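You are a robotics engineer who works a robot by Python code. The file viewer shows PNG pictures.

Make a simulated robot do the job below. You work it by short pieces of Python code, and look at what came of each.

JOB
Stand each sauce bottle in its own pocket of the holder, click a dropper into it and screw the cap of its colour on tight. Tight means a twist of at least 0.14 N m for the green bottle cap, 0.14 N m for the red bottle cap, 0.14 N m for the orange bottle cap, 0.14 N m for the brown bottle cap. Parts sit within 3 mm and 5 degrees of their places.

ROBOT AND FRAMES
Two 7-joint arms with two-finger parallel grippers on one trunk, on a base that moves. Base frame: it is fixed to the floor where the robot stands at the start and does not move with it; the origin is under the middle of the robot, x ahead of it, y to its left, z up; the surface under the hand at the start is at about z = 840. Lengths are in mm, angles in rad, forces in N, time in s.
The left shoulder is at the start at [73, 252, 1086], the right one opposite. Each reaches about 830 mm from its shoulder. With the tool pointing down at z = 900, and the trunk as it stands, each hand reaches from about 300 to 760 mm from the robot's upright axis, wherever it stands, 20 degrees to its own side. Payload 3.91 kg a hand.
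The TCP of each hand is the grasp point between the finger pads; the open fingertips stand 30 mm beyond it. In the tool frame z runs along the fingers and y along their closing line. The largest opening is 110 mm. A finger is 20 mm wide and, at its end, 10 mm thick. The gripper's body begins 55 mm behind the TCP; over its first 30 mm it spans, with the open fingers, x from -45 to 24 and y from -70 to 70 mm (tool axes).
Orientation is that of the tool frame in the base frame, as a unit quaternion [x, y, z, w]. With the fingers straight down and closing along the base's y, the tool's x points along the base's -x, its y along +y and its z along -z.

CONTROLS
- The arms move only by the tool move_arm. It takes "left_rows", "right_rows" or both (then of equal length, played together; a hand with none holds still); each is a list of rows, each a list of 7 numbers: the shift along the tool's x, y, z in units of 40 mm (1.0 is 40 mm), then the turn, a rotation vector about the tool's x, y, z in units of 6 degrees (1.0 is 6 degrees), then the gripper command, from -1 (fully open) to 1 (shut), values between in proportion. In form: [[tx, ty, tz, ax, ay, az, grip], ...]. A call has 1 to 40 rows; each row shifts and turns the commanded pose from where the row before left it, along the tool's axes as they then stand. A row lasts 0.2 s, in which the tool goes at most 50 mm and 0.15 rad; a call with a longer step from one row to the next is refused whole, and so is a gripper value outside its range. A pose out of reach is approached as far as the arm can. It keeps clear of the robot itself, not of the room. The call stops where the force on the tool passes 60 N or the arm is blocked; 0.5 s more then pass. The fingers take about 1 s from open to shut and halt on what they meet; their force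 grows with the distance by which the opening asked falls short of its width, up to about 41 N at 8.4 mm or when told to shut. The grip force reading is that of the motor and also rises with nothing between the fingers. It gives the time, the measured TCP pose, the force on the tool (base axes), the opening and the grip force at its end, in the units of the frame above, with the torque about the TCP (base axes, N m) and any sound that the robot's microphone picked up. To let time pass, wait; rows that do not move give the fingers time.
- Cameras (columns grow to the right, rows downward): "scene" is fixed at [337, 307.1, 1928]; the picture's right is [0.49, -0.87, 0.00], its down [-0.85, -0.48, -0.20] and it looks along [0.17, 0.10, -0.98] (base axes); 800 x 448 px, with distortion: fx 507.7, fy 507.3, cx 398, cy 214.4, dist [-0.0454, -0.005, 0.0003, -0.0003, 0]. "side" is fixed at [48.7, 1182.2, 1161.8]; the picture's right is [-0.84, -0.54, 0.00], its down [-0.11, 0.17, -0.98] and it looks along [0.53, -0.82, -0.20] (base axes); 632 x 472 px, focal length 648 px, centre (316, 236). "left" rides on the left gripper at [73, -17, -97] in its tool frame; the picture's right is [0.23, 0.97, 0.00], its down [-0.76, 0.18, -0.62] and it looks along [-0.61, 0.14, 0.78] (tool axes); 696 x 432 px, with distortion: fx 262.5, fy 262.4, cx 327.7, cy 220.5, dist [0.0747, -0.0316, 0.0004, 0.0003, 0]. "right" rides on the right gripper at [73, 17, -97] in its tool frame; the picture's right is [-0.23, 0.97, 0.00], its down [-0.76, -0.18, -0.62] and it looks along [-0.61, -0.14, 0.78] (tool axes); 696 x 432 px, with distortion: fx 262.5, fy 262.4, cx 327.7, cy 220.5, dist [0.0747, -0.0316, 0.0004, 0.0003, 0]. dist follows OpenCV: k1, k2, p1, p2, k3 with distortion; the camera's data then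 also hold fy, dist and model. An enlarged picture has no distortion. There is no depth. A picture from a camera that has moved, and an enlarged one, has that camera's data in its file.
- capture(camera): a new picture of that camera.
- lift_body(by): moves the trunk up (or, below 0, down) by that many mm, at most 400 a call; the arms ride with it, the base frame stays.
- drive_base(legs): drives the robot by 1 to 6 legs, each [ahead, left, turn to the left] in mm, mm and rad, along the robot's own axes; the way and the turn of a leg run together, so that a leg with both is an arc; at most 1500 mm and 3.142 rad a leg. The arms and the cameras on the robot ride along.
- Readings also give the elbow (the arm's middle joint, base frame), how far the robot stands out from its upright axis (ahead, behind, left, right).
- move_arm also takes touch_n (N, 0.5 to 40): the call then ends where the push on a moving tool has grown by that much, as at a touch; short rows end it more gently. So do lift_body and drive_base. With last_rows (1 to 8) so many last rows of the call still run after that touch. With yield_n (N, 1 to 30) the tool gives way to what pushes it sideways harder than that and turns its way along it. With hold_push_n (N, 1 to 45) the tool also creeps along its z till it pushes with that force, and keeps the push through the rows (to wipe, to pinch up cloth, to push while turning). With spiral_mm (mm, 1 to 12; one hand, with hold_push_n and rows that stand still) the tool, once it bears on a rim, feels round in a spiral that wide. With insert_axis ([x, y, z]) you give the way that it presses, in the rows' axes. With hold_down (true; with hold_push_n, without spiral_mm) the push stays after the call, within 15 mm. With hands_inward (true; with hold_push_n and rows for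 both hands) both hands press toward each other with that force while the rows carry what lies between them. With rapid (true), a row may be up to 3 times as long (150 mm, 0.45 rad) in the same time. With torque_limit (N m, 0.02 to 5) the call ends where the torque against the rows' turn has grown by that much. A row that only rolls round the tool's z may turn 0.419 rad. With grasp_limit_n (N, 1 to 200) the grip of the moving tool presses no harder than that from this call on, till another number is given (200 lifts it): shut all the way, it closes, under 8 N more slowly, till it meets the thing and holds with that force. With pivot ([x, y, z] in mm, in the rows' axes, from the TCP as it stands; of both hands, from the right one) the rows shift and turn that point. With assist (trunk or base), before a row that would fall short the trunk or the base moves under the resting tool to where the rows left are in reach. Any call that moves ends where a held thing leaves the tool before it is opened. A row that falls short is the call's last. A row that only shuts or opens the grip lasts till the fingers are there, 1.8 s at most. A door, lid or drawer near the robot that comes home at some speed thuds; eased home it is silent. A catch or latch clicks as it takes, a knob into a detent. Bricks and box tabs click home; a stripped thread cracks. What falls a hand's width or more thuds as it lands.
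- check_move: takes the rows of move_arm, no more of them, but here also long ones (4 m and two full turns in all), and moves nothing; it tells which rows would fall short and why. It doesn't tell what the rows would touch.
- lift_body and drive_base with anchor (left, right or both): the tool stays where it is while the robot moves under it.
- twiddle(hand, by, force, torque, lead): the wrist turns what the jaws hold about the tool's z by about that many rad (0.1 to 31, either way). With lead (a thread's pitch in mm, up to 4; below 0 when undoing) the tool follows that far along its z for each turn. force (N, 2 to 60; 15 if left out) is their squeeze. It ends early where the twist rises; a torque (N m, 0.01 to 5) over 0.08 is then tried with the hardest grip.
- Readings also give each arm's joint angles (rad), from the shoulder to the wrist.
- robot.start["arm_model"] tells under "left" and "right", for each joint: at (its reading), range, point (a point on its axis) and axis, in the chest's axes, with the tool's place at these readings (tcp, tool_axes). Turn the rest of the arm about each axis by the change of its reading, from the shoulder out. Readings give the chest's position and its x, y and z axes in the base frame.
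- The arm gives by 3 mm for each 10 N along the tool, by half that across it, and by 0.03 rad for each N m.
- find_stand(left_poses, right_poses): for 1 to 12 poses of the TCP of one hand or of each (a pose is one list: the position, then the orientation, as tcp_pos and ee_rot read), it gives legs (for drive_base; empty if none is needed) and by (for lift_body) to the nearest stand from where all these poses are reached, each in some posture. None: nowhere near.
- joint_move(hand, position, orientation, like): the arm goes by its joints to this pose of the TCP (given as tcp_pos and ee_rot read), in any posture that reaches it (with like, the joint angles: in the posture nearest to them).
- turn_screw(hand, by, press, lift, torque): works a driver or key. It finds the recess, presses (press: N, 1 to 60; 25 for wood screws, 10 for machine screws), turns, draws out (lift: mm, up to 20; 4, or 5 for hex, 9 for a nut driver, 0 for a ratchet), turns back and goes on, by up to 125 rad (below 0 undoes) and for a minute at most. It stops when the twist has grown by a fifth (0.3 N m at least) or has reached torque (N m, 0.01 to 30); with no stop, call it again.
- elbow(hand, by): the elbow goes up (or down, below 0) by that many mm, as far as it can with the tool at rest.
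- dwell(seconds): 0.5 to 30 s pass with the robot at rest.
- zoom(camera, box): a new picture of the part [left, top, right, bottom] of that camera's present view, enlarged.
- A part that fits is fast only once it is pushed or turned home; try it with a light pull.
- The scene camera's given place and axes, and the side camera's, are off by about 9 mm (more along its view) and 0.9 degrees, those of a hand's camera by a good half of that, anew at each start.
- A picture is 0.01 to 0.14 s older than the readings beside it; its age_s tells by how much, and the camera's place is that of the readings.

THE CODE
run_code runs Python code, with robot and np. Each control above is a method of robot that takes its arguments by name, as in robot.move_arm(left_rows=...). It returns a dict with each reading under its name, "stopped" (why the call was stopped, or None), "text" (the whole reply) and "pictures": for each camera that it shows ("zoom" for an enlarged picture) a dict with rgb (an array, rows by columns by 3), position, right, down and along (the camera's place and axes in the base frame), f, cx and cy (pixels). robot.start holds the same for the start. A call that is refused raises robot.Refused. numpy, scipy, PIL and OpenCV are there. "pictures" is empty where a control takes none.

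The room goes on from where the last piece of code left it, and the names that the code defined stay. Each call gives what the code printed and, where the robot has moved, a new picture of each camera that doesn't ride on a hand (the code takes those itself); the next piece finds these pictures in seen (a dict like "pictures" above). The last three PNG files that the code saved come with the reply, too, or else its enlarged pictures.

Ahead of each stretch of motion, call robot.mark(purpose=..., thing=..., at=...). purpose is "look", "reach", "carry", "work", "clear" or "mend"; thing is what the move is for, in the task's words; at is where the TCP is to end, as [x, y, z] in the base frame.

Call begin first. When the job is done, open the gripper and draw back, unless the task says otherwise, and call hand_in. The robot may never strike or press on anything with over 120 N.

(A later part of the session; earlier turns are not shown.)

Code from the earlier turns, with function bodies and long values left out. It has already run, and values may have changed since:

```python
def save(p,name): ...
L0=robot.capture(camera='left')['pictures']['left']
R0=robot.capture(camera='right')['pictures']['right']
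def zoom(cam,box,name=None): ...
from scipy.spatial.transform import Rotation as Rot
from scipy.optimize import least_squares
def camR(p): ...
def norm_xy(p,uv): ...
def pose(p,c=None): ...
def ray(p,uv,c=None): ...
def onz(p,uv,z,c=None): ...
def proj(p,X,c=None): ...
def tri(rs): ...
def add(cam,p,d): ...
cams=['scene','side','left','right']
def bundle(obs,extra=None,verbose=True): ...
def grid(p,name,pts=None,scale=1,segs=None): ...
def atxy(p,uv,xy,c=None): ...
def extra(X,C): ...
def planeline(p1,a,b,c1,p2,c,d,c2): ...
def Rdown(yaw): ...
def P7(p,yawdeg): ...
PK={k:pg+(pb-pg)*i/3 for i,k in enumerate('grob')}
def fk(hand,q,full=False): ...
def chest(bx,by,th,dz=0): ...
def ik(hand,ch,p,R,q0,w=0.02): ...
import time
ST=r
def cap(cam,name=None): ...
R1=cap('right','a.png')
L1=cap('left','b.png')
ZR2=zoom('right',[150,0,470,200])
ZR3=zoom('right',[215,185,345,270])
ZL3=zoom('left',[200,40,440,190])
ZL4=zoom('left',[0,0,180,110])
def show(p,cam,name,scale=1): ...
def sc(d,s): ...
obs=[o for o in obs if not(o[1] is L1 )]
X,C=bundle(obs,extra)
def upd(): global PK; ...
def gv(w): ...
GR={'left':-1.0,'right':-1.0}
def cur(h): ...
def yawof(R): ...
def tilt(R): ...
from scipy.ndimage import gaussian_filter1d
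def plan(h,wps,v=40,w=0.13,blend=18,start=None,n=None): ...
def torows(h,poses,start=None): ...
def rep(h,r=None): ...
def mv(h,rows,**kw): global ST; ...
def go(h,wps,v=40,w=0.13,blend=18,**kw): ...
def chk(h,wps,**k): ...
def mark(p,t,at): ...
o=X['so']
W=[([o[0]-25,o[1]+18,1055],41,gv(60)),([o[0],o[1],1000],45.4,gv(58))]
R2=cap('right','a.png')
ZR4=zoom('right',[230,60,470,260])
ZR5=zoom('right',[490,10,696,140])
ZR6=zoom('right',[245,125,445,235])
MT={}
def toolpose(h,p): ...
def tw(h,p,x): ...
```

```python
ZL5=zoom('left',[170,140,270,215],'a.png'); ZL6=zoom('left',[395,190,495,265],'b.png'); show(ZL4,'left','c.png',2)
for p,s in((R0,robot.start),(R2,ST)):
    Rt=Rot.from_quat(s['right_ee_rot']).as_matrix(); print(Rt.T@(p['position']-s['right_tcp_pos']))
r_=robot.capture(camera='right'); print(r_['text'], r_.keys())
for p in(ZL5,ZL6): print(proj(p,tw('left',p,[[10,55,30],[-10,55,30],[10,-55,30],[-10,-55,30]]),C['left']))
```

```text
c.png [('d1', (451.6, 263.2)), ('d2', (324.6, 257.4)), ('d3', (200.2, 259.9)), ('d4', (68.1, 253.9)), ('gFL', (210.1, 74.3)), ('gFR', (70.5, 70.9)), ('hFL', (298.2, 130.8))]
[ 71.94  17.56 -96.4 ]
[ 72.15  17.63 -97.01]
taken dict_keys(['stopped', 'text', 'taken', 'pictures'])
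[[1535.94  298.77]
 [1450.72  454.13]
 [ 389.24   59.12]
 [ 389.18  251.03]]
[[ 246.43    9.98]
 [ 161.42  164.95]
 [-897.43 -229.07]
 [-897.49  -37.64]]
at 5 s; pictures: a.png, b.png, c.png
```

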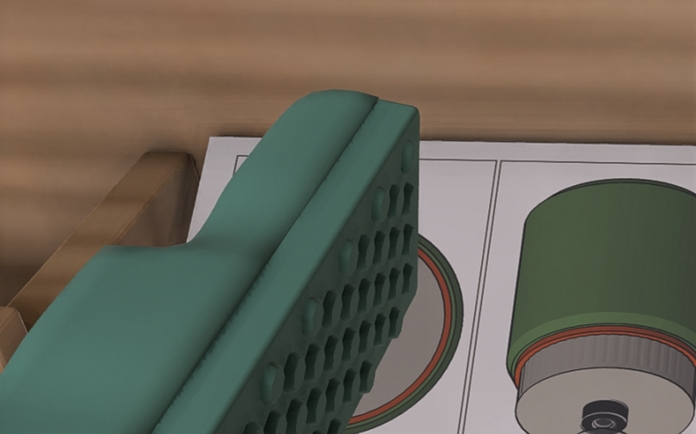

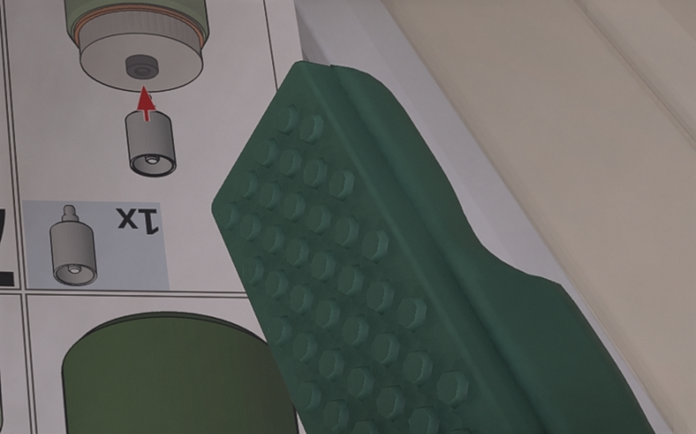

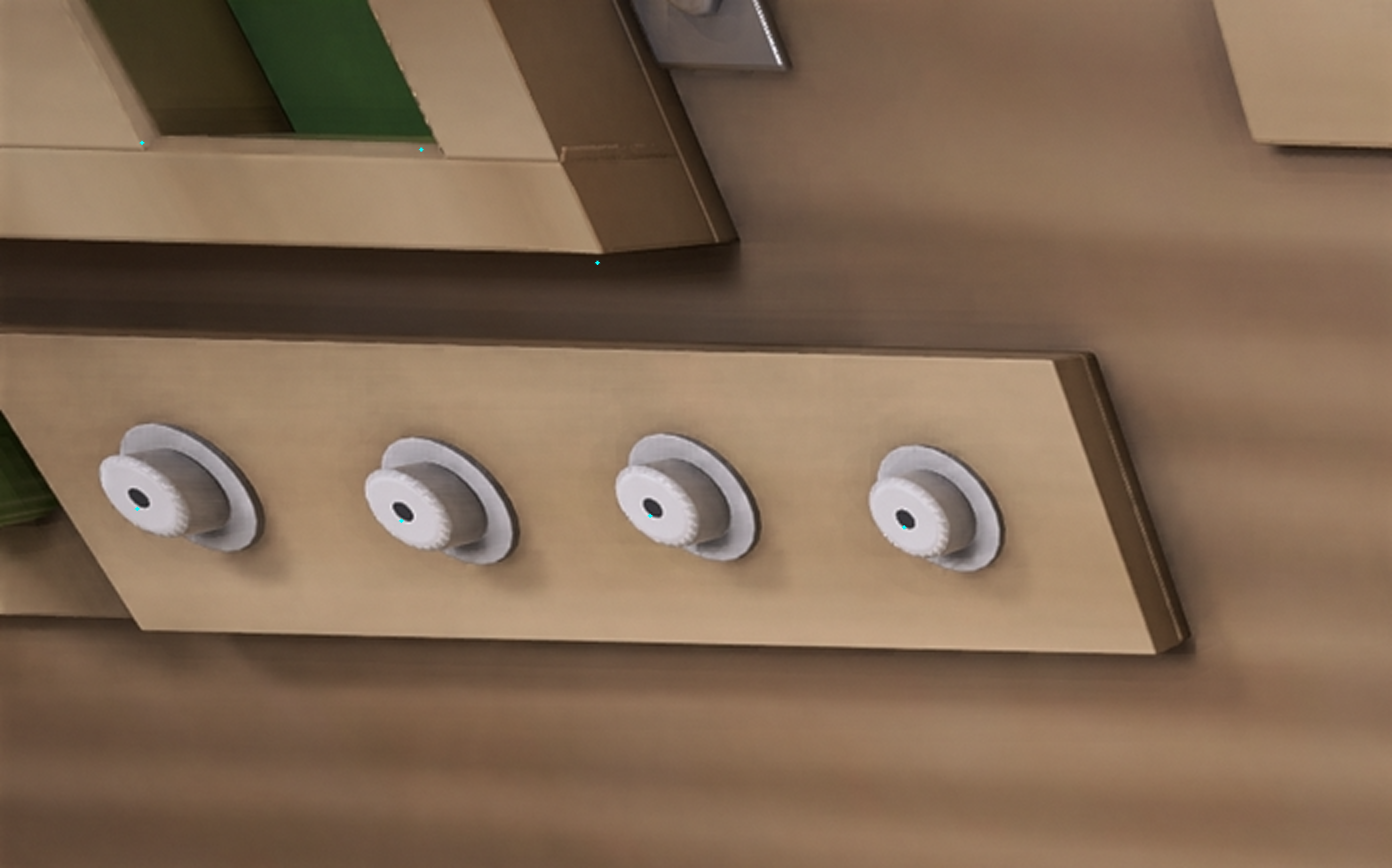

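```python
for h,s in(('left',-1),('right',1)): MT[h]=(MT[h][0],np.array([73,17*s,-97.]))
add('right',ZR5,sc(dict(d1=(1218,714),d2=(1007,586),d3=(752,463),d4=(487,301)),2))
add('right',ZR6,sc(dict(so=(544,234)),2))
add('left',ZL4,sc(dict(d1=(905,518),d2=(653,508),d3=(402,511),d4=(138,497),hFL=(603,252),gFL=(444,156),gFR=(144,150)),2))
fobs=[('right',ZR6,57.9,1,1,sc({0:(1016,233)},2)[0]),('right',ZR6,57.9,1,-1,sc({0:(187,413)},2)[0]),('right',ZR6,57.9,-1,-1,sc({0:(275,622)},2)[0]),
 ('right',ZR2,110,1,1,sc({0:(1297,595)},2)[0]),('right',ZR2,110,-1,1,sc({0:(1290,752)},2)[0]),('right',ZR3,110,1,-1,np.array((68,11))),('right',ZR3,110,-1,-1,np.array((148,158))),
 ('left',ZL5,110,1,-1,np.array((419,107))),('left',ZL5,110,-1,-1,np.array((417,290))),('left',ZL6,110,1,1,np.array((299,59))),('left',ZL6,110,-1,1,np.array((210,208)))]
def vkey(cam,p): return (cam,)+tuple(np.round(p['position'],1))
VC={}
def cc(cam,p):
    return C[cam]+VC.get(vkey(cam,p),0)
def bundle2(verbose=True,show_pts=None):
    global X,C,VC,FP
    names=sorted({o[2] for o in obs}); names=[n for n in names if len({vkey(o[0],o[1]) for o in obs if o[2]==n})>1]
    ob=[o for o in obs if o[2] in names]; ni={n:i for i,n in enumerate(names)}
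    views=sorted({vkey(o[0],o[1]) for o in ob if o[0] in('left','right')}); vi={k:i for i,k in enumerate(views)}
    X0=np.array([X[n] if n in X else tri([ray(o[1],o[3],C[o[0]]) for o in ob if o[2]==n]) for n in names])
    G={}
    for o in ob: G.setdefault(id(o[1]),[]).append(o)
    G=[(g[0][0],g[0][1],camR(g[0][1]),[ni[o[2]] for o in g],np.array([norm_xy(o[1],o[3]) for o in g]),vi.get(vkey(g[0][0],g[0][1]))) for g in G.values()]
    FO=[(h,w,sx,sy,norm_xy(p,uv)) for h,p,w,sx,sy,uv in fobs]
    sig={'scene':(6,0.01),'side':(6,0.01),'left':(3.5,0.006),'right':(3.5,0.006)}
    nv=len(views)
    def un(v): return {c:v[6*i:6*i+6] for i,c in enumerate(cams)},v[24:27],v[27:27+6*nv].reshape(-1,6),v[27+6*nv:].reshape(-1,3)
    def f(v):
        Cc,fp,V,Xs=un(v); r=[]
        for cam,p,R,idx,xy,k in G:
            c=Cc[cam]+(V[k] if k is not None else 0)
            Y=(Xs[idx]-p['position']-R@c[:3])@(R@Rot.from_rotvec(c[3:]).as_matrix())
            s=np.hypot(1.0/p['f'],0.25/Y[:,2:])
            r.append(((Y[:,:2]/Y[:,2:]-xy)/s).ravel())
        for h,w,sx,sy,xy in FO:
            c=Cc[h]; R,t=MT[h]; Y=(np.array([sx*fp[0],sy*(w/2+fp[1]),fp[2]])-t-R@c[:3])@(R@Rot.from_rotvec(c[3:]).as_matrix())
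            r.append((Y[:2]/Y[2]-xy)*Y[2]/0.25)
        r.append((fp-[9.8,0.8,29.8])/[0.5,1,0.7])
        for c in cams: r+= [Cc[c][:3]/sig[c][0],Cc[c][3:]/sig[c][1]]
        r+=[(V[:,:3]/0.6).ravel(),(V[:,3:]/0.002).ravel()]
        r.append(np.array(extra(dict(zip(names,Xs)),Cc)))
        return np.concatenate(r)
    v0=np.concatenate([np.concatenate([C[c] for c in cams]),[9.8,.8,29.8],np.concatenate([VC.get(k,np.zeros(6)) for k in views]),X0.ravel()])
    s=least_squares(f,v0,loss='soft_l1',x_scale='jac',max_nfev=25)
    C,FP,V,Xs=un(s.x); X=dict(zip(names,Xs)); VC=dict(zip(views,V))
    if verbose:
        for c in cams: print(c,C[c][:3],np.degrees(C[c][3:]))
        print('finger',FP,'cost',s.cost,len(s.fun))
        for k in views[-12:]: print(k[0],np.array(k[1:]),VC[k][:3],np.degrees(VC[k][3:]))
        for n in (show_pts or names): print(n,X[n],[ (o[0][:2],round(float(np.linalg.norm(proj(o[1],X[n],cc(o[0],o[1]))-o[3])),1)) for o in ob if o[2]==n])
        print('fing res',[np.round(proj(p,tw(h,p,[sx*FP[0],sy*(w/2+FP[1]),FP[2]]),C[h])-uv,1).tolist() for h,p,w,sx,sy,uv in fobs])
t0=time.time(); bundle2(); upd(); print(time.time()-t0)
```

```text
scene [-0.3   6.03 -2.18] [ 0.05 -0.11  0.22]
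side [-0.89 -1.14  2.09] [-0.53  0.52  0.22]
left [-4.71 -6.71 -4.79] [-0.36  0.18 -0.14]
right [-3.41  0.77  7.12] [-0.06  0.14  0.21]
finger [ 9.81  1.41 28.48] cost 70.39583166575466 333
left [ 327.5  443.3 1279.6] [-0.28  0.39 -0.04] [-0.02 -0.    0.06]
left [ 464.3  641.7 1279.5] [-0.22  0.39  0.14] [-0.12 -0.02 -0.14]
right [ 356.4   76.2 1228.9] [-0.35  0.06 -0.57] [-0.01 -0.01 -0.06]
right [ 491.3  272.5 1230.5] [ 0.33 -0.12 -0.01] [ 0.01  0.08 -0.02]
right [ 679.3   86.  1097.7] [ 0.39 -0.53  0.24] [ 0.03 -0.    0.  ]
bFL [585.99 106.66 876.55] [('sc', 0.5), ('le', 1.4), ('ri', 0.6), ('ri', 1.6)]
bFR [595.14  63.92 876.55] [('sc', 0.5), ('le', 1.1), ('ri', 0.4), ('ri', 0.7)]
bNL [543.04  98.52 876.6 ] [('sc', 1.1), ('le', 0.1), ('ri', 0.8), ('ri', 0.7)]
bNR [551.86  55.97 876.53] [('sc', 1.1), ('le', 1.1), ('ri', 0.6), ('ri', 0.7)]
cb [653.83  41.15 876.28] [('sc', 2.1), ('le', 1.0), ('ri', 1.0), ('si', 0.5), ('ri', 0.5)]
cg [614.66 195.36 876.27] [('sc', 1.5), ('le', 0.6), ('ri', 0.2), ('si', 0.9), ('ri', 1.8)]
co [638.33  93.45 876.38] [('sc', 1.3), ('le', 2.7), ('ri', 0.4), ('si', 0.5), ('ri', 0.5)]
cr [628.16 151.43 876.33] [('sc', 0.5), ('le', 2.5), ('ri', 2.8), ('si', 0.5), ('ri', 0.5)]
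d1 [584.58 374.84 869.84] [('sc', 0.1), ('le', 2.4), ('ri', 2.0), ('si', 0.5), ('ri', 0.3), ('ri', 0.7), ('le', 1.1)]
d2 [592.84 330.95 869.78] [('sc', 0.5), ('ri', 1.5), ('si', 0.1), ('ri', 0.3), ('ri', 0.3), ('le', 0.3)]
d3 [603.54 286.93 869.8 ] [('sc', 1.0), ('si', 0.7), ('ri', 0.3), ('ri', 0.2), ('le', 0.4)]
d4 [611.86 241.67 869.85] [('sc', 0.8), ('le', 1.3), ('si', 0.7), ('ri', 0.4), ('ri', 1.1), ('le', 0.6)]
gFL [543.07 318.42 875.88] [('sc', 2.3), ('le', 2.9), ('ri', 1.1), ('ri', 0.8), ('le', 4.2)]
gFR [551.67 274.18 876.67] [('sc', 0.7), ('le', 2.2), ('ri', 2.6), ('ri', 0.4), ('le', 5.8)]
gNL [499.05 308.51 876.52] [('sc', 0.5), ('le', 1.1), ('ri', 1.1)]
gNR [507.39 265.93 876.55] [('sc', 1.0), ('le', 0.8), ('ri', 0.2), ('ri', 0.2)]
hFL [552.04 340.11 876.66] [('sc', 1.2), ('le', 1.3), ('ri', 3.1), ('si', 0.2), ('ri', 0.7), ('le', 1.5)]
hFR [612.83  47.25 876.79] [('sc', 0.7), ('le', 2.0), ('ri', 0.3), ('si', 3.4), ('ri', 0.5)]
hNL [482.43 325.51 876.67] [('le', 1.3), ('si', 1.8)]
hNR [543.16  32.9  876.56] [('le', 0.4), ('ri', 0.4), ('ri', 0.6)]
lid [592.37 532.29 866.09] [('sc', 0.9), ('si', 0.8), ('le', 0.4), ('le', 0.8), ('ri', 1.0)]
sb [600.09 770.54 939.96] [('sc', 0.7), ('si', 0.1), ('le', 0.8)]
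sg [392.68 747.26 939.94] [('sc', 0.6), ('si', 0.4), ('le', 1.4)]
so [742.18 119.72 939.95] [('sc', 0.7), ('si', 1.4), ('ri', 0.6), ('ri', 1.3)]
sr [529.15 691.36 939.94] [('sc', 2.6), ('si', 0.7), ('le', 0.1)]
tab [514.31 344.26 847.71] [('sc', 0.5), ('le', 0.6), ('si', 0.7), ('ri', 0.4)]
fing res [[1.0, 0.4], [0.2, -0.6], [-0.3, 0.4], [-0.2, 0.1], [-0.6, 1.5], [-0.5, -0.4], [0.0, -1.6], [0.3, -1.1], [-0.1, -0.4], [-0.3, 0.8], [0.8, -1.1]]
{'g': array([525.3 , 291.76, 876.4 ]), 'r': array([539.87, 221.6 , 876.46]), 'o': array([554.44, 151.43, 876.51]), 'b': array([569.01,  81.27, 876.56])} 11.730837524214788
3.2879350185394287
at 5 s; pictures: none, as the robot has not moved
```

```python
def edgeyaw(cam,p,a,b,z):
    A=onz(p,a,z,cc(cam,p));Bq=onz(p,b,z,cc(cam,p)); d=Bq-A; return np.degrees(np.arctan2(d[1],d[0]))%90
print(edgeyaw('right',ZR6,(212,182),(387,145),919),edgeyaw('right',ZR6,(375,0),(393,125),919),edgeyaw('right',ZR4,(235,69),(321,49),882))
def tooltrue(h,p):
    R,t=pose(p,VC.get(vkey(h,p),np.zeros(6))); Rt=R@MT[h][0].T; return t-Rt@MT[h][1],Rt
print(tooltrue('right',ZR6)[0],ST['right_tcp_pos'])
o=X['so']
go('right',[([o[0],o[1],975],45.4,gv(56)),([o[0],o[1],926],45.4,gv(56))],v=25,blend=8)
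ZR7=zoom('right',[210,110,470,290],'a.png'); S3=zoom('side',[250,150,370,265],'b.png')
```

```text
44.835578858069454 43.612326079404006 43.882665175573294
[741.82 126.   999.82] [741.9, 125.0, 1000.3]
right t 6.9 pos [742.1, 119.4, 927.6] yaw 45.5 tilt [ 0.19 -0.17] F [-0.5, -0.1, 0.1] T [0.04, -0.02, 0.01] open 56.3 gf 0.0 q [2.161, 0.257, -1.574, 1.201, 1.614, -1.6, 0.143] stopped None
    ["right joints allow a turn about the tool's z of: [2.793, -3.142]"]
at 7 s; pictures: scene, side, a.png, b.png
```

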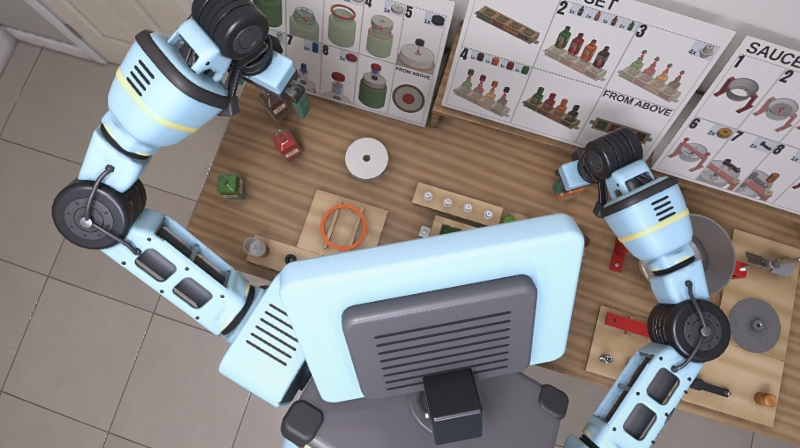

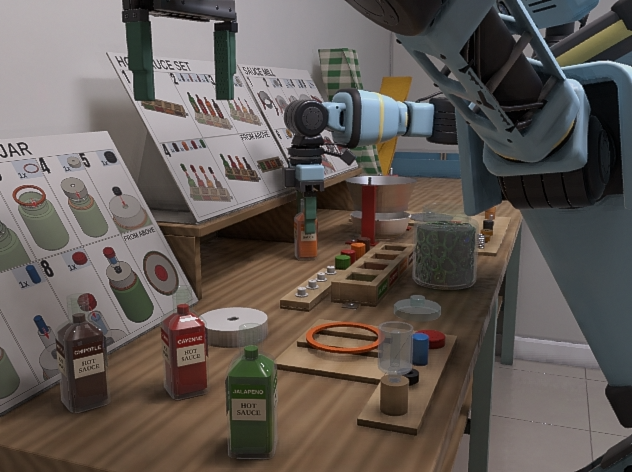

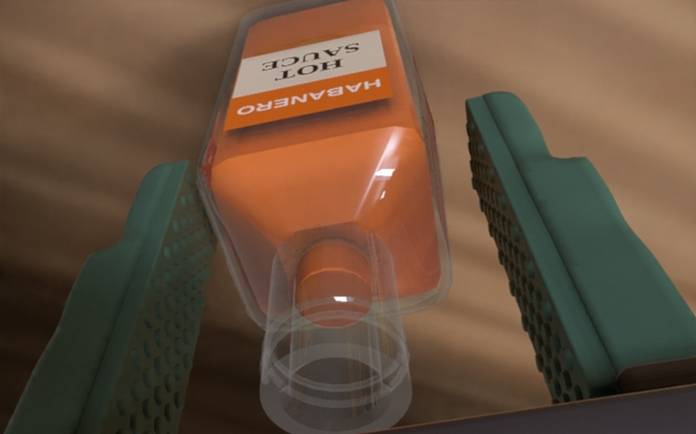

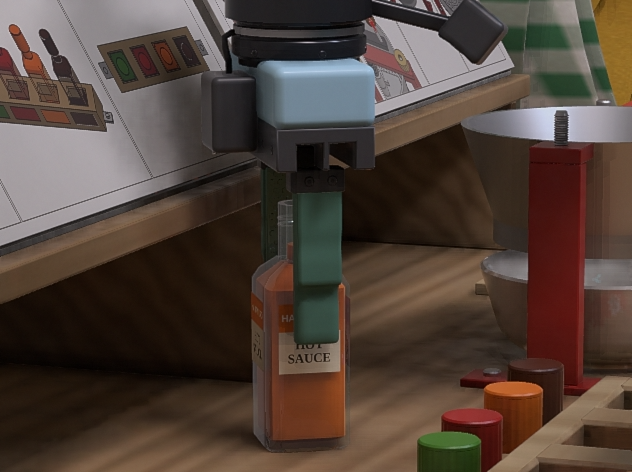

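```python
mv('right',[[0,0,0,0,0,0,gv(28)]])
ZR8=zoom('right',[210,105,470,305]); 
def circ(c,r,n=48): a=np.linspace(0,2*np.pi,n); return np.array(c)+np.stack([r*np.cos(a),r*np.sin(a),0*a],1)
def inhand(h,p,x): return proj(p,tw(h,p,x),C[h])
zt=lambda z: 927.0-z
grid(ZR8,'a.png',scale=2,segs=[inhand('right',ZR8,circ([0,0,zt(960)],10.3)),inhand('right',ZR8,circ([0,0,zt(940)],6.3)),inhand('right',ZR8,[[20.5,-15,zt(881)],[20.5,15,zt(881)],[20.5,15,zt(901.3)],[20.5,-15,zt(901.3)],[20.5,-15,zt(881)]])])
```

```text
right t 7.5 pos [742.3, 119.5, 928.1] yaw 45.5 tilt [ 0.04 -0.11] F [0.3, -1.0, 0.3] T [0.02, 0.02, 0.03] open 41.4 gf 41.1 q [2.161, 0.257, -1.574, 1.201, 1.614, -1.6, 0.143] stopped None
    ["right joints allow a turn about the tool's z of: [2.793, -3.142]"]
at 8 s; pictures: scene, side, a.png
```

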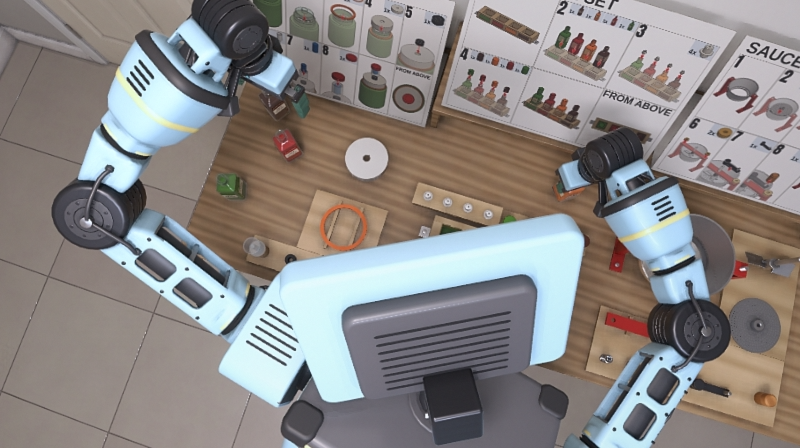

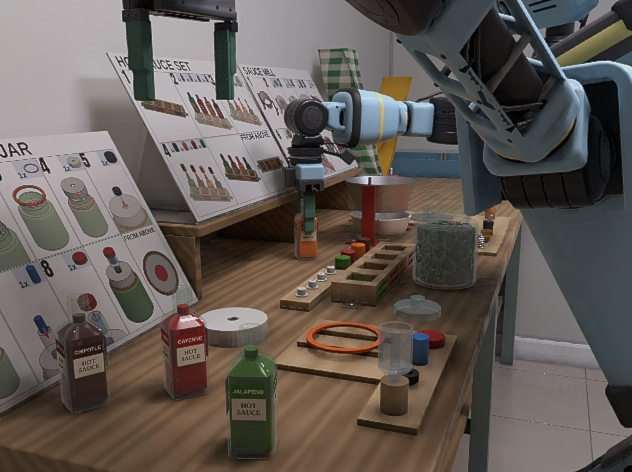

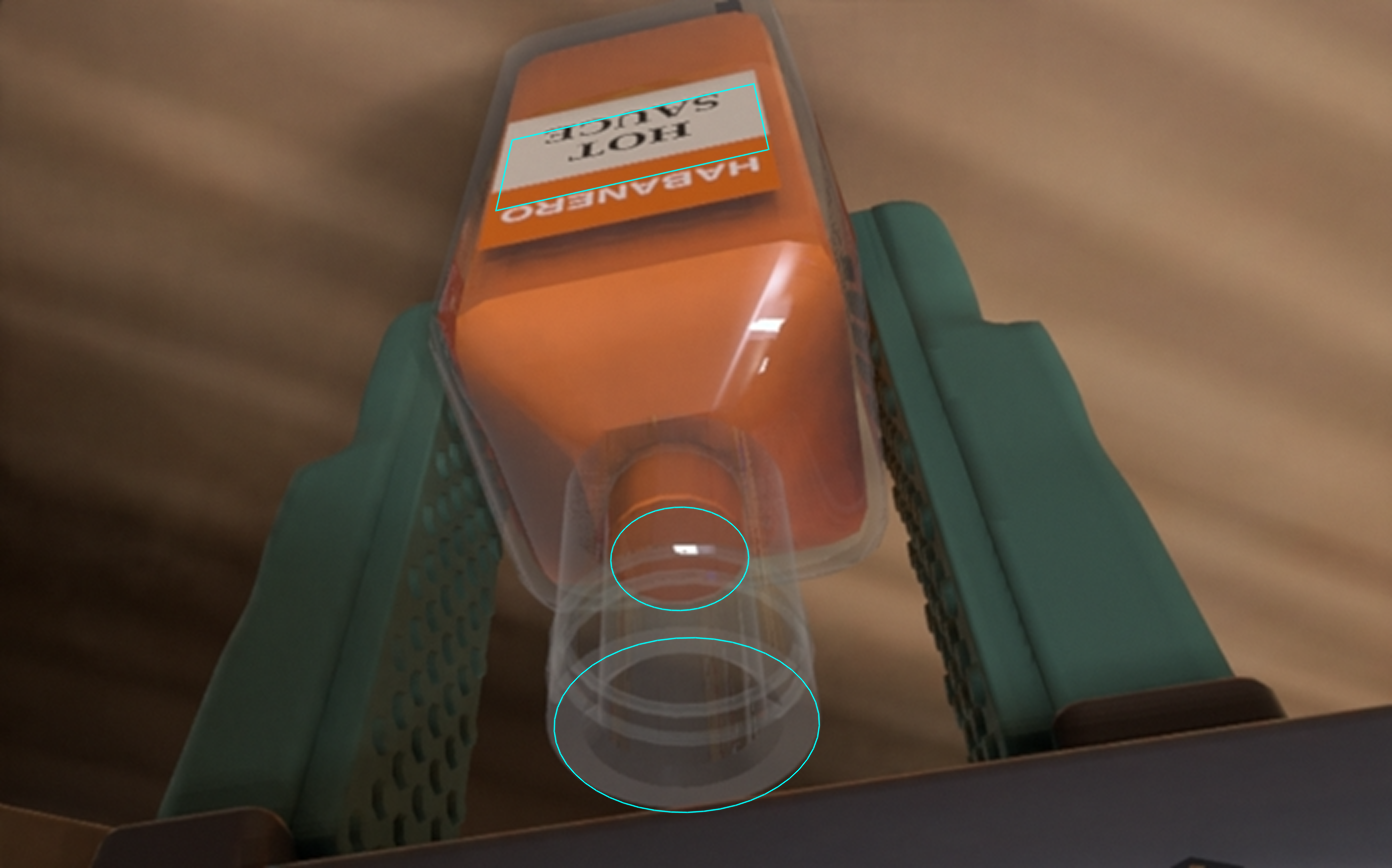

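```python
HY=11.73
p0=cur('right')[0]; pk=PK['o']
mark('carry','orange sauce bottle',[pk[0],pk[1],934])
g=GR['right']
go('right',[([p0[0]-2,p0[1],985],45,g),([p0[0]-40,p0[1]+5,1002],38,g),([pk[0]+15,pk[1]-2,1002],HY,g),([pk[0],pk[1],980],HY,g)],v=35,blend=14)
R3=cap('right','b.png'); ZR9=zoom('right',[150,20,550,270]); show(ZR9,'right','a.png',2); S4=zoom('side',[320,190,440,310],'c.png')
```

```text
right t 10.1 pos [552.4, 152.1, 976.8] yaw 11.7 tilt [ 0.16 -0.44] F [-0.4, 0.4, -2.8] T [0.01, -0.04, -0.02] open 41.4 gf 41.2 q [2.309, 0.389, -1.529, 1.948, 1.782, -1.616, 1.356] stopped None
    ["right joints allow a turn about the tool's z of: [1.92, -4.363]"]
a.png [('bFL', (220.8, 260.8)), ('bFR', (134.2, 280.1)), ('bNL', (185.0, 166.6)), ('bNR', (88.1, 190.8)), ('cb', (121.6, 372.3)), ('cg', (406.9, 307.8)), ('co', (210.7, 348.9)), ('cr', (319.1, 331.4)), ('d3', (594.5, 277.5)), ('d4', (497.8, 294.0)), ('gFR', (615.6, 176.5)), ('gNR', (639.8, 49.9)), ('hFR', (110.3, 311.8)), ('hNR', (25.1, 171.2))]
at 10 s; pictures: scene, side, b.png, a.png, c.png
```

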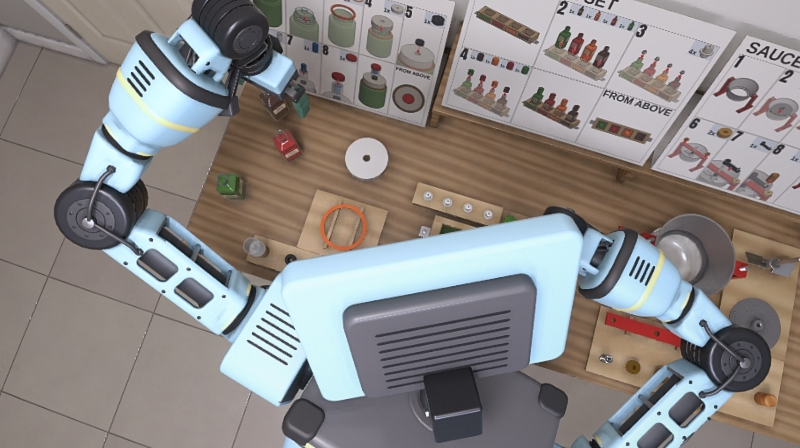

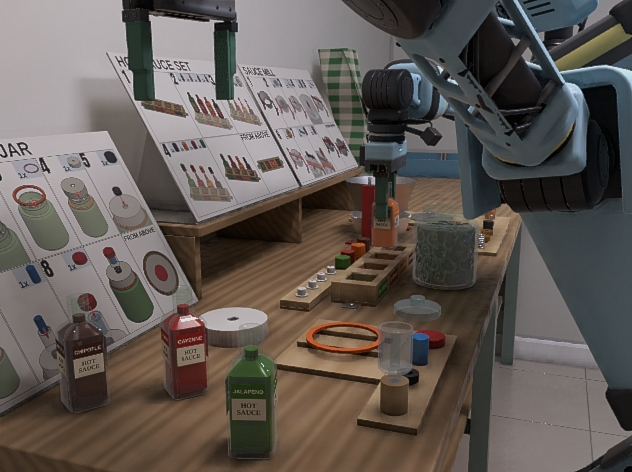

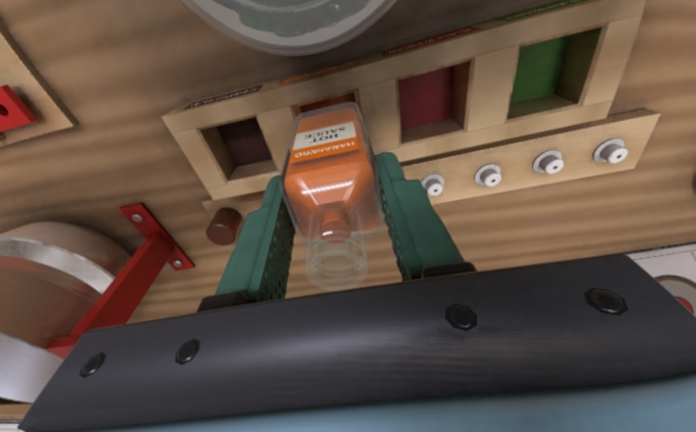

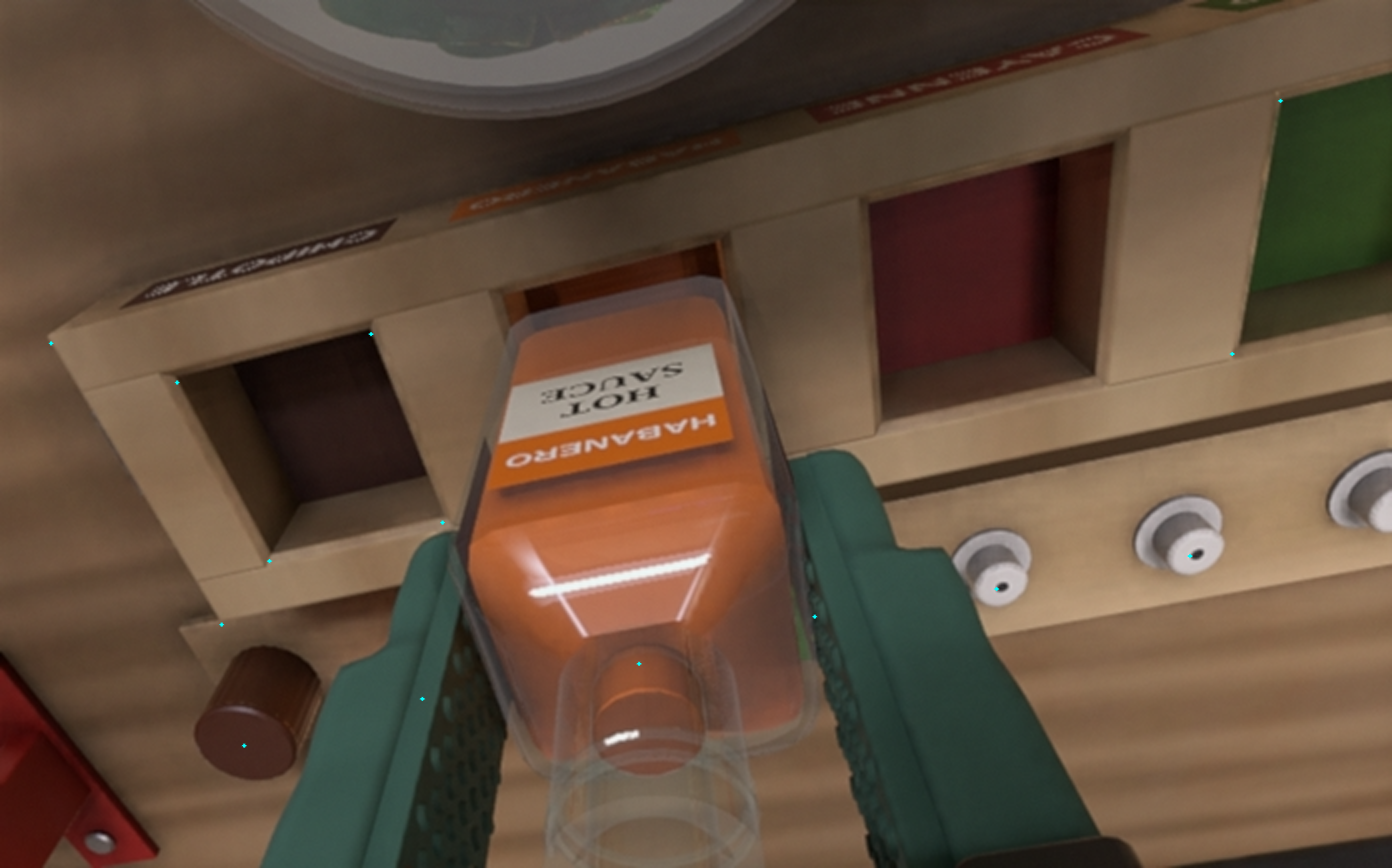

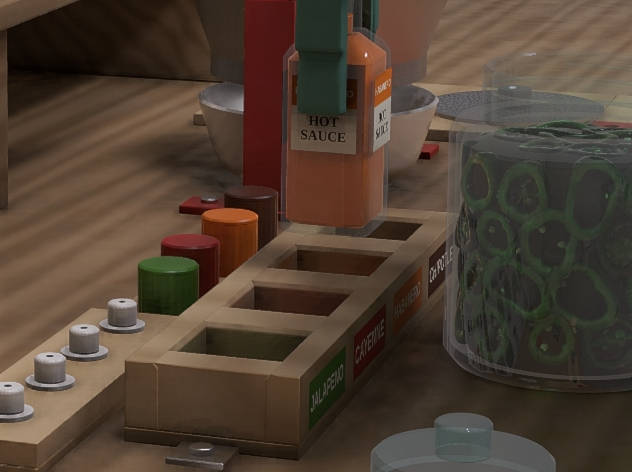

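```python
add('right',ZR9,sc(dict(d4=(1001,586),d3=(1196,554),cb=(245,742),hNR=(48,337),hFR=(220,620)),2))
fobs+= [('right',ZR8,41.4,1,1,None)][:0]
bundle2(show_pts=['d3','d4','cb','hNR','hFR'])
def fitholder(cam,p,cor,z=None):
    z=z or X['hFR'][2]
    def model(v,k):
        n=np.array([np.cos(v[2]),np.sin(v[2]),0]); t=np.array([np.sin(v[2]),-np.cos(v[2]),0])
        return np.array([v[0],v[1],z])+t*(('grob'.index(k[0])-1.5)*v[3]+(1 if k[2]=='R' else -1)*v[4])+n*(1 if k[1]=='F' else -1)*v[4]
    f=lambda v: np.concatenate([(onz(p,uv,z,cc(cam,p))-model(v,k))[:2] for k,uv in cor.items()]+[[(v[3]-71.7)*0.3]])
    s=least_squares(f,[547,186,0.2,71.5,23]); v=s.x
    t=np.array([np.sin(v[2]),-np.cos(v[2]),0])
    print('holder',v[:2],np.degrees(v[2]),v[3:],'res',np.abs(s.fun).max())
    return {k:np.array([v[0],v[1],z])+t*(i-1.5)*v[3] for i,k in enumerate('grob')},np.degrees(v[2])
cor=sc(dict(bNR=(163,374),bFR=(262,567),bNL=(372,319),oNR=(492,289),oNL=(731,231),rNR=(863,196),rNL=(1130,128),rFL=(1108,384),rFR=(877,433),gNR=(1274,92),gFR=(1233,360)),2)
PK,HY=fitholder('right',ZR9,cor); print(PK)
tp,tR=tooltrue('right',ZR9); print(tp,ST['right_tcp_pos'],yawof(Rot.from_matrix(tR)),tilt(Rot.from_matrix(tR)))
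print('bottle bottom',tp+tR@[0.5,-0.3,88.5])
```

```text
scene [-1.89  6.23 -0.45] [ 0.05 -0.04  0.22]
side [-0.69  0.74  1.82] [-0.54  0.5   0.25]
left [-4.68 -7.42 -3.13] [-0.32  0.18 -0.13]
right [-3.23  0.    8.9 ] [-0.01  0.09  0.18]
finger [ 9.76  1.14 29.67] cost 70.76877018779811 349
left [ 327.5  443.3 1279.6] [-0.17  0.36 -0.1 ] [-0.01 -0.    0.07]
left [ 464.3  641.7 1279.5] [-0.18  0.31  0.16] [-0.12 -0.   -0.13]
right [ 356.4   76.2 1228.9] [-0.49  0.01 -0.8 ] [ 0.01  0.03 -0.05]
right [ 477.7  155.1 1074.7] [-0.14  0.14  0.8 ] [-0.04 -0.03 -0.04]
right [ 491.3  272.5 1230.5] [ 0.62 -0.18 -0.11] [ 0.03  0.09 -0.01]
right [ 679.3   86.  1097.7] [ 0.6  -0.67  0.13] [0.03 0.   0.01]
d3 [603.59 287.2  867.77] [('sc', 0.9), ('si', 0.8), ('ri', 0.3), ('ri', 0.4), ('le', 0.5), ('ri', 0.7)]
d4 [611.86 241.94 867.8 ] [('sc', 0.6), ('le', 1.1), ('si', 0.7), ('ri', 0.5), ('ri', 1.1), ('le', 0.6), ('ri', 0.3)]
cb [653.94  41.19 874.02] [('sc', 2.0), ('le', 1.1), ('ri', 1.0), ('si', 0.5), ('ri', 0.4), ('ri', 0.5)]
hNR [543.15  32.7  874.38] [('le', 0.5), ('ri', 0.2), ('ri', 0.7), ('ri', 0.6)]
hFR [612.83  47.11 874.58] [('sc', 0.9), ('le', 2.0), ('ri', 0.5), ('si', 3.1), ('ri', 0.6), ('ri', 0.4)]
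fing res [[0.2, 0.6], [0.6, -0.8], [0.2, 0.4], [0.1, 0.1], [-0.3, 1.6], [-1.2, -0.5], [-0.6, -1.4], [0.2, -0.9], [-0.2, -0.3], [-0.4, 0.9], [0.8, -1.0]]
holder [547.42 186.71] 11.725255872010596 [72.02 23.75] res 0.9526520265829461
{'g': array([525.47, 292.48, 874.58]), 'r': array([540.1 , 221.96, 874.58]), 'o': array([554.74, 151.45, 874.58]), 'b': array([569.37,  80.94, 874.58])}
[553.64 152.38 977.49] [552.4, 152.1, 976.8] 11.576030307225382 [ 0.24 -0.33]
bottle bottom [553.58 151.47 889.  ]
at 10 s; pictures: none, as the robot has not moved
```

```python
def gofrom(h,start,wps,v=40,w=0.13,blend=18,**kw):
    return mv(h,torows(h,plan(h,wps,v,w,blend,start=start),start),**kw)
def startof(h,p):
    tp,tR=tooltrue(h,p); return tp,Rot.from_matrix(tR)
st=startof('right',ZR9); pk=PK['o']; g=GR['right']
tgt=pk+Rdown(np.radians(HY)).apply([-0.5,0.3,0])
def rowsline(h,start,targets):
    return torows(h,[(np.array(p,float),Rdown(np.radians(y)),g) for p,y,g in targets],start)
rows=rowsline('right',st,[([tgt[0],tgt[1],z],HY,g) for z in [973,968]+list(np.arange(963,922,-5))])
mv('right',rows,touch_n=8)
S4=zoom('side',[320,190,440,310],'a.png')
```

```text
right t 12.9 pos [555.5, 151.5, 933.8] yaw 11.7 tilt [0. 0.] F [1.1, -1.2, -2.5] T [-0.09, -0.07, 0.01] open 41.4 gf 40.6 q [2.229, 0.396, -1.578, 1.969, 1.686, -1.564, 1.36] stopped stopped in row 11 (right hand): the force on the tool changed by as much as was asked; the commanded pose now lies on the row's line, as far along as the tool got
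    ["right joints allow a turn about the tool's z of: [1.571, -4.363]", "stopped in row 11 (right hand): the force on the tool changed by as much as was asked; the commanded pose now lies on the row's line, as far along as the tool got"]
at 13 s; pictures: scene, side, a.png
```

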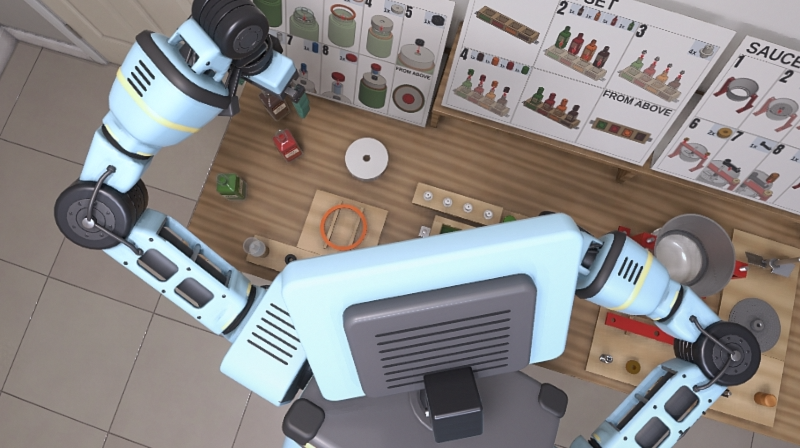

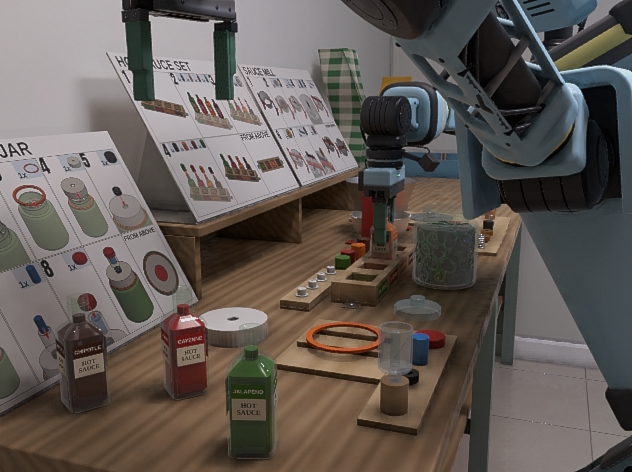

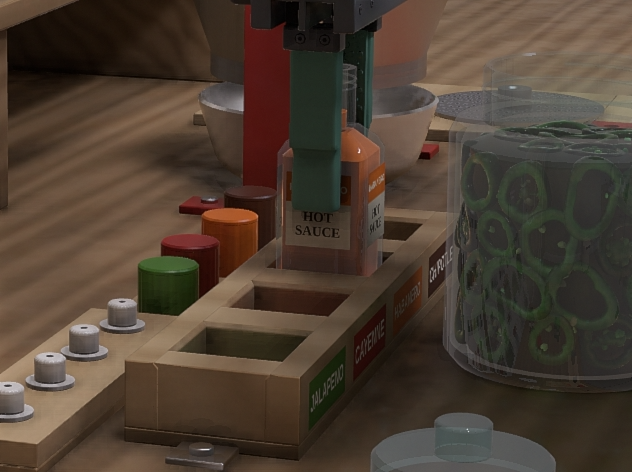

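```python
p0=cur('right')[0]
mark('clear','orange sauce bottle',[590,-130,1090])
rows=[[0,0,0,0,0,0,gv(57)]]
GR['right']=gv(57)
rows+=torows('right',plan('right',[([p0[0],p0[1],1020],HY,gv(57)),([p0[0]+8,p0[1]-60,1075],30,gv(50)),([590,-130,1090],90,gv(44))],v=42,blend=16))
mv('right',rows)
CH=(np.array(ST['chest position']),np.array(ST['chest axes']).T)
q0=np.array(ST['left_joint angles']); b=X['sb']
for z,yw in((1060,-19.5),(1040,-19.5)):
  for sd in ([2.15,0.87,-1.53,1.23,1.57,-1.64,-0.18],[1.9,1.0,-1.2,1.3,1.7,-1.8,-0.2]):
    q1,e,m=ik('left',CH,[b[0]-5,b[1]-5,z],Rdown(np.radians(yw)).as_matrix(),sd); print(z,q1,e,m)
for s in np.linspace(0,1,9):
    P,T,pts,_=fk('left',q0+(q1-q0)*s,True); print(CH[0]+CH[1]@P,(CH[1]@T)[:,2],CH[0]+CH[1]@pts[3])
```

```text
right t 17.2 pos [590.9, -131.6, 1088.8] yaw 89.8 tilt [-0.08  0.57] F [-0.2, 0.3, 1.1] T [0.01, 0.01, 0.05] open 44.5 gf 0.0 q [2.512, 1.049, -1.482, 1.836, 1.902, -1.929, -0.717] stopped None
    ["right joints allow a turn about the tool's z of: [3.84, -2.269]"]
1060 [ 2.41  1.33 -1.43  1.43  1.58 -2.01 -0.23] 0.2235207967036461 7.662448453515935e-11
1060 [ 2.41  1.33 -1.43  1.43  1.58 -2.01 -0.23] 0.22352232160263313 1.1598140225999032e-08
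1040 [ 2.34  1.35 -1.4   1.46  1.58 -1.97 -0.22] 0.20085225826123074 0.040741369991365683
1040 [ 2.34  1.35 -1.4   1.46  1.58 -1.97 -0.22] 0.20085738228073088 0.04073937737640598
[ 540.77  657.83 1184.15] [ 0.  0. -1.] [ 263.02  730.23 1259.95]
[ 514.42  719.65 1172.32] [ 0.04 -0.03 -1.  ] [ 226.09  748.89 1234.48]
[ 493.77  765.71 1145.28] [ 0.07 -0.08 -0.99] [ 203.02  763.96 1200.62]
[ 485.29  794.21 1109.23] [ 0.08 -0.13 -0.99] [ 195.48  775.01 1164.03]
[ 491.38  805.9  1072.43] [ 0.07 -0.17 -0.98] [ 202.97  781.79 1130.59]
[ 510.33  803.83 1042.74] [ 0.05 -0.19 -0.98] [ 222.92  784.3  1105.58]
[ 537.65  792.75 1025.82] [ 0.03 -0.17 -0.98] [ 251.06  782.74 1092.95]
[ 567.75  778.25 1024.59] [ 0.01 -0.11 -0.99] [ 282.06  777.5  1094.81]
[ 595.31  765.83 1039.82] [ 0.  0. -1.] [ 310.26  769.11 1111.23]
at 17 s; pictures: scene, side
```

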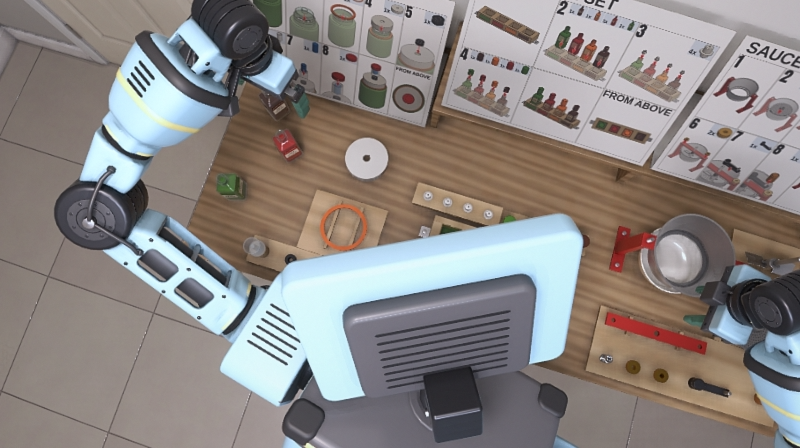

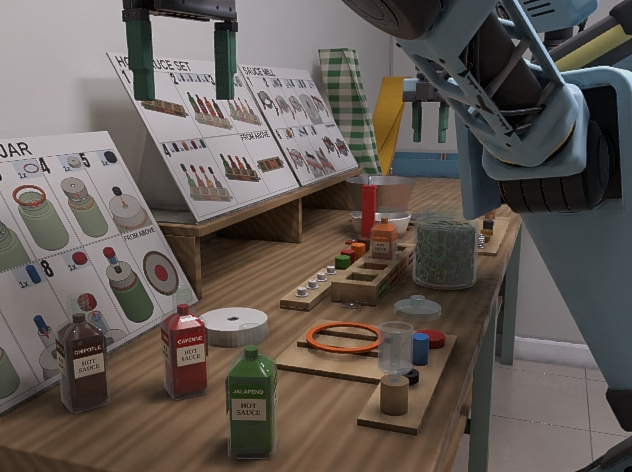

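```python
b=X['sb']; pt=[b[0]-3,b[1]-1,1028]
q1,e,m=ik('left',CH,pt,Rdown(np.radians(-19.5)).as_matrix(),[2.3,1.35,-1.4,1.46,1.58,-1.95,-0.22]); print(q1,e,m)
mark('reach','brown sauce bottle',[b[0],b[1],924])
ST=robot.joint_move(hand='left',position=[float(a) for a in pt],orientation=[float(a) for a in Rdown(np.radians(-19.5)).as_quat()],like=[float(a) for a in q1]); rep('left')
L2=cap('left','b.png'); ZL7=zoom('left',[160,10,440,200]); show(ZL7,'left','a.png',2)
```

```text
[ 2.3   1.36 -1.39  1.46  1.57 -1.94 -0.24] 0.18877356604061094 0.06894250442335315
left t 21.6 pos [596.6, 770.3, 1029.0] yaw -19.6 tilt [-0.04 -0.23] F [-0.8, 0.5, -0.5] T [-0.01, -0.02, -0.01] open 110.1 gf 0.1 q [2.227, 1.356, -1.302, 1.449, 1.553, -1.955, -0.239] stopped None
a.png [('sb', (428.1, 329.8)), ('sr', (97.3, 103.8))]
at 22 s; pictures: scene, side, b.png, a.png
```

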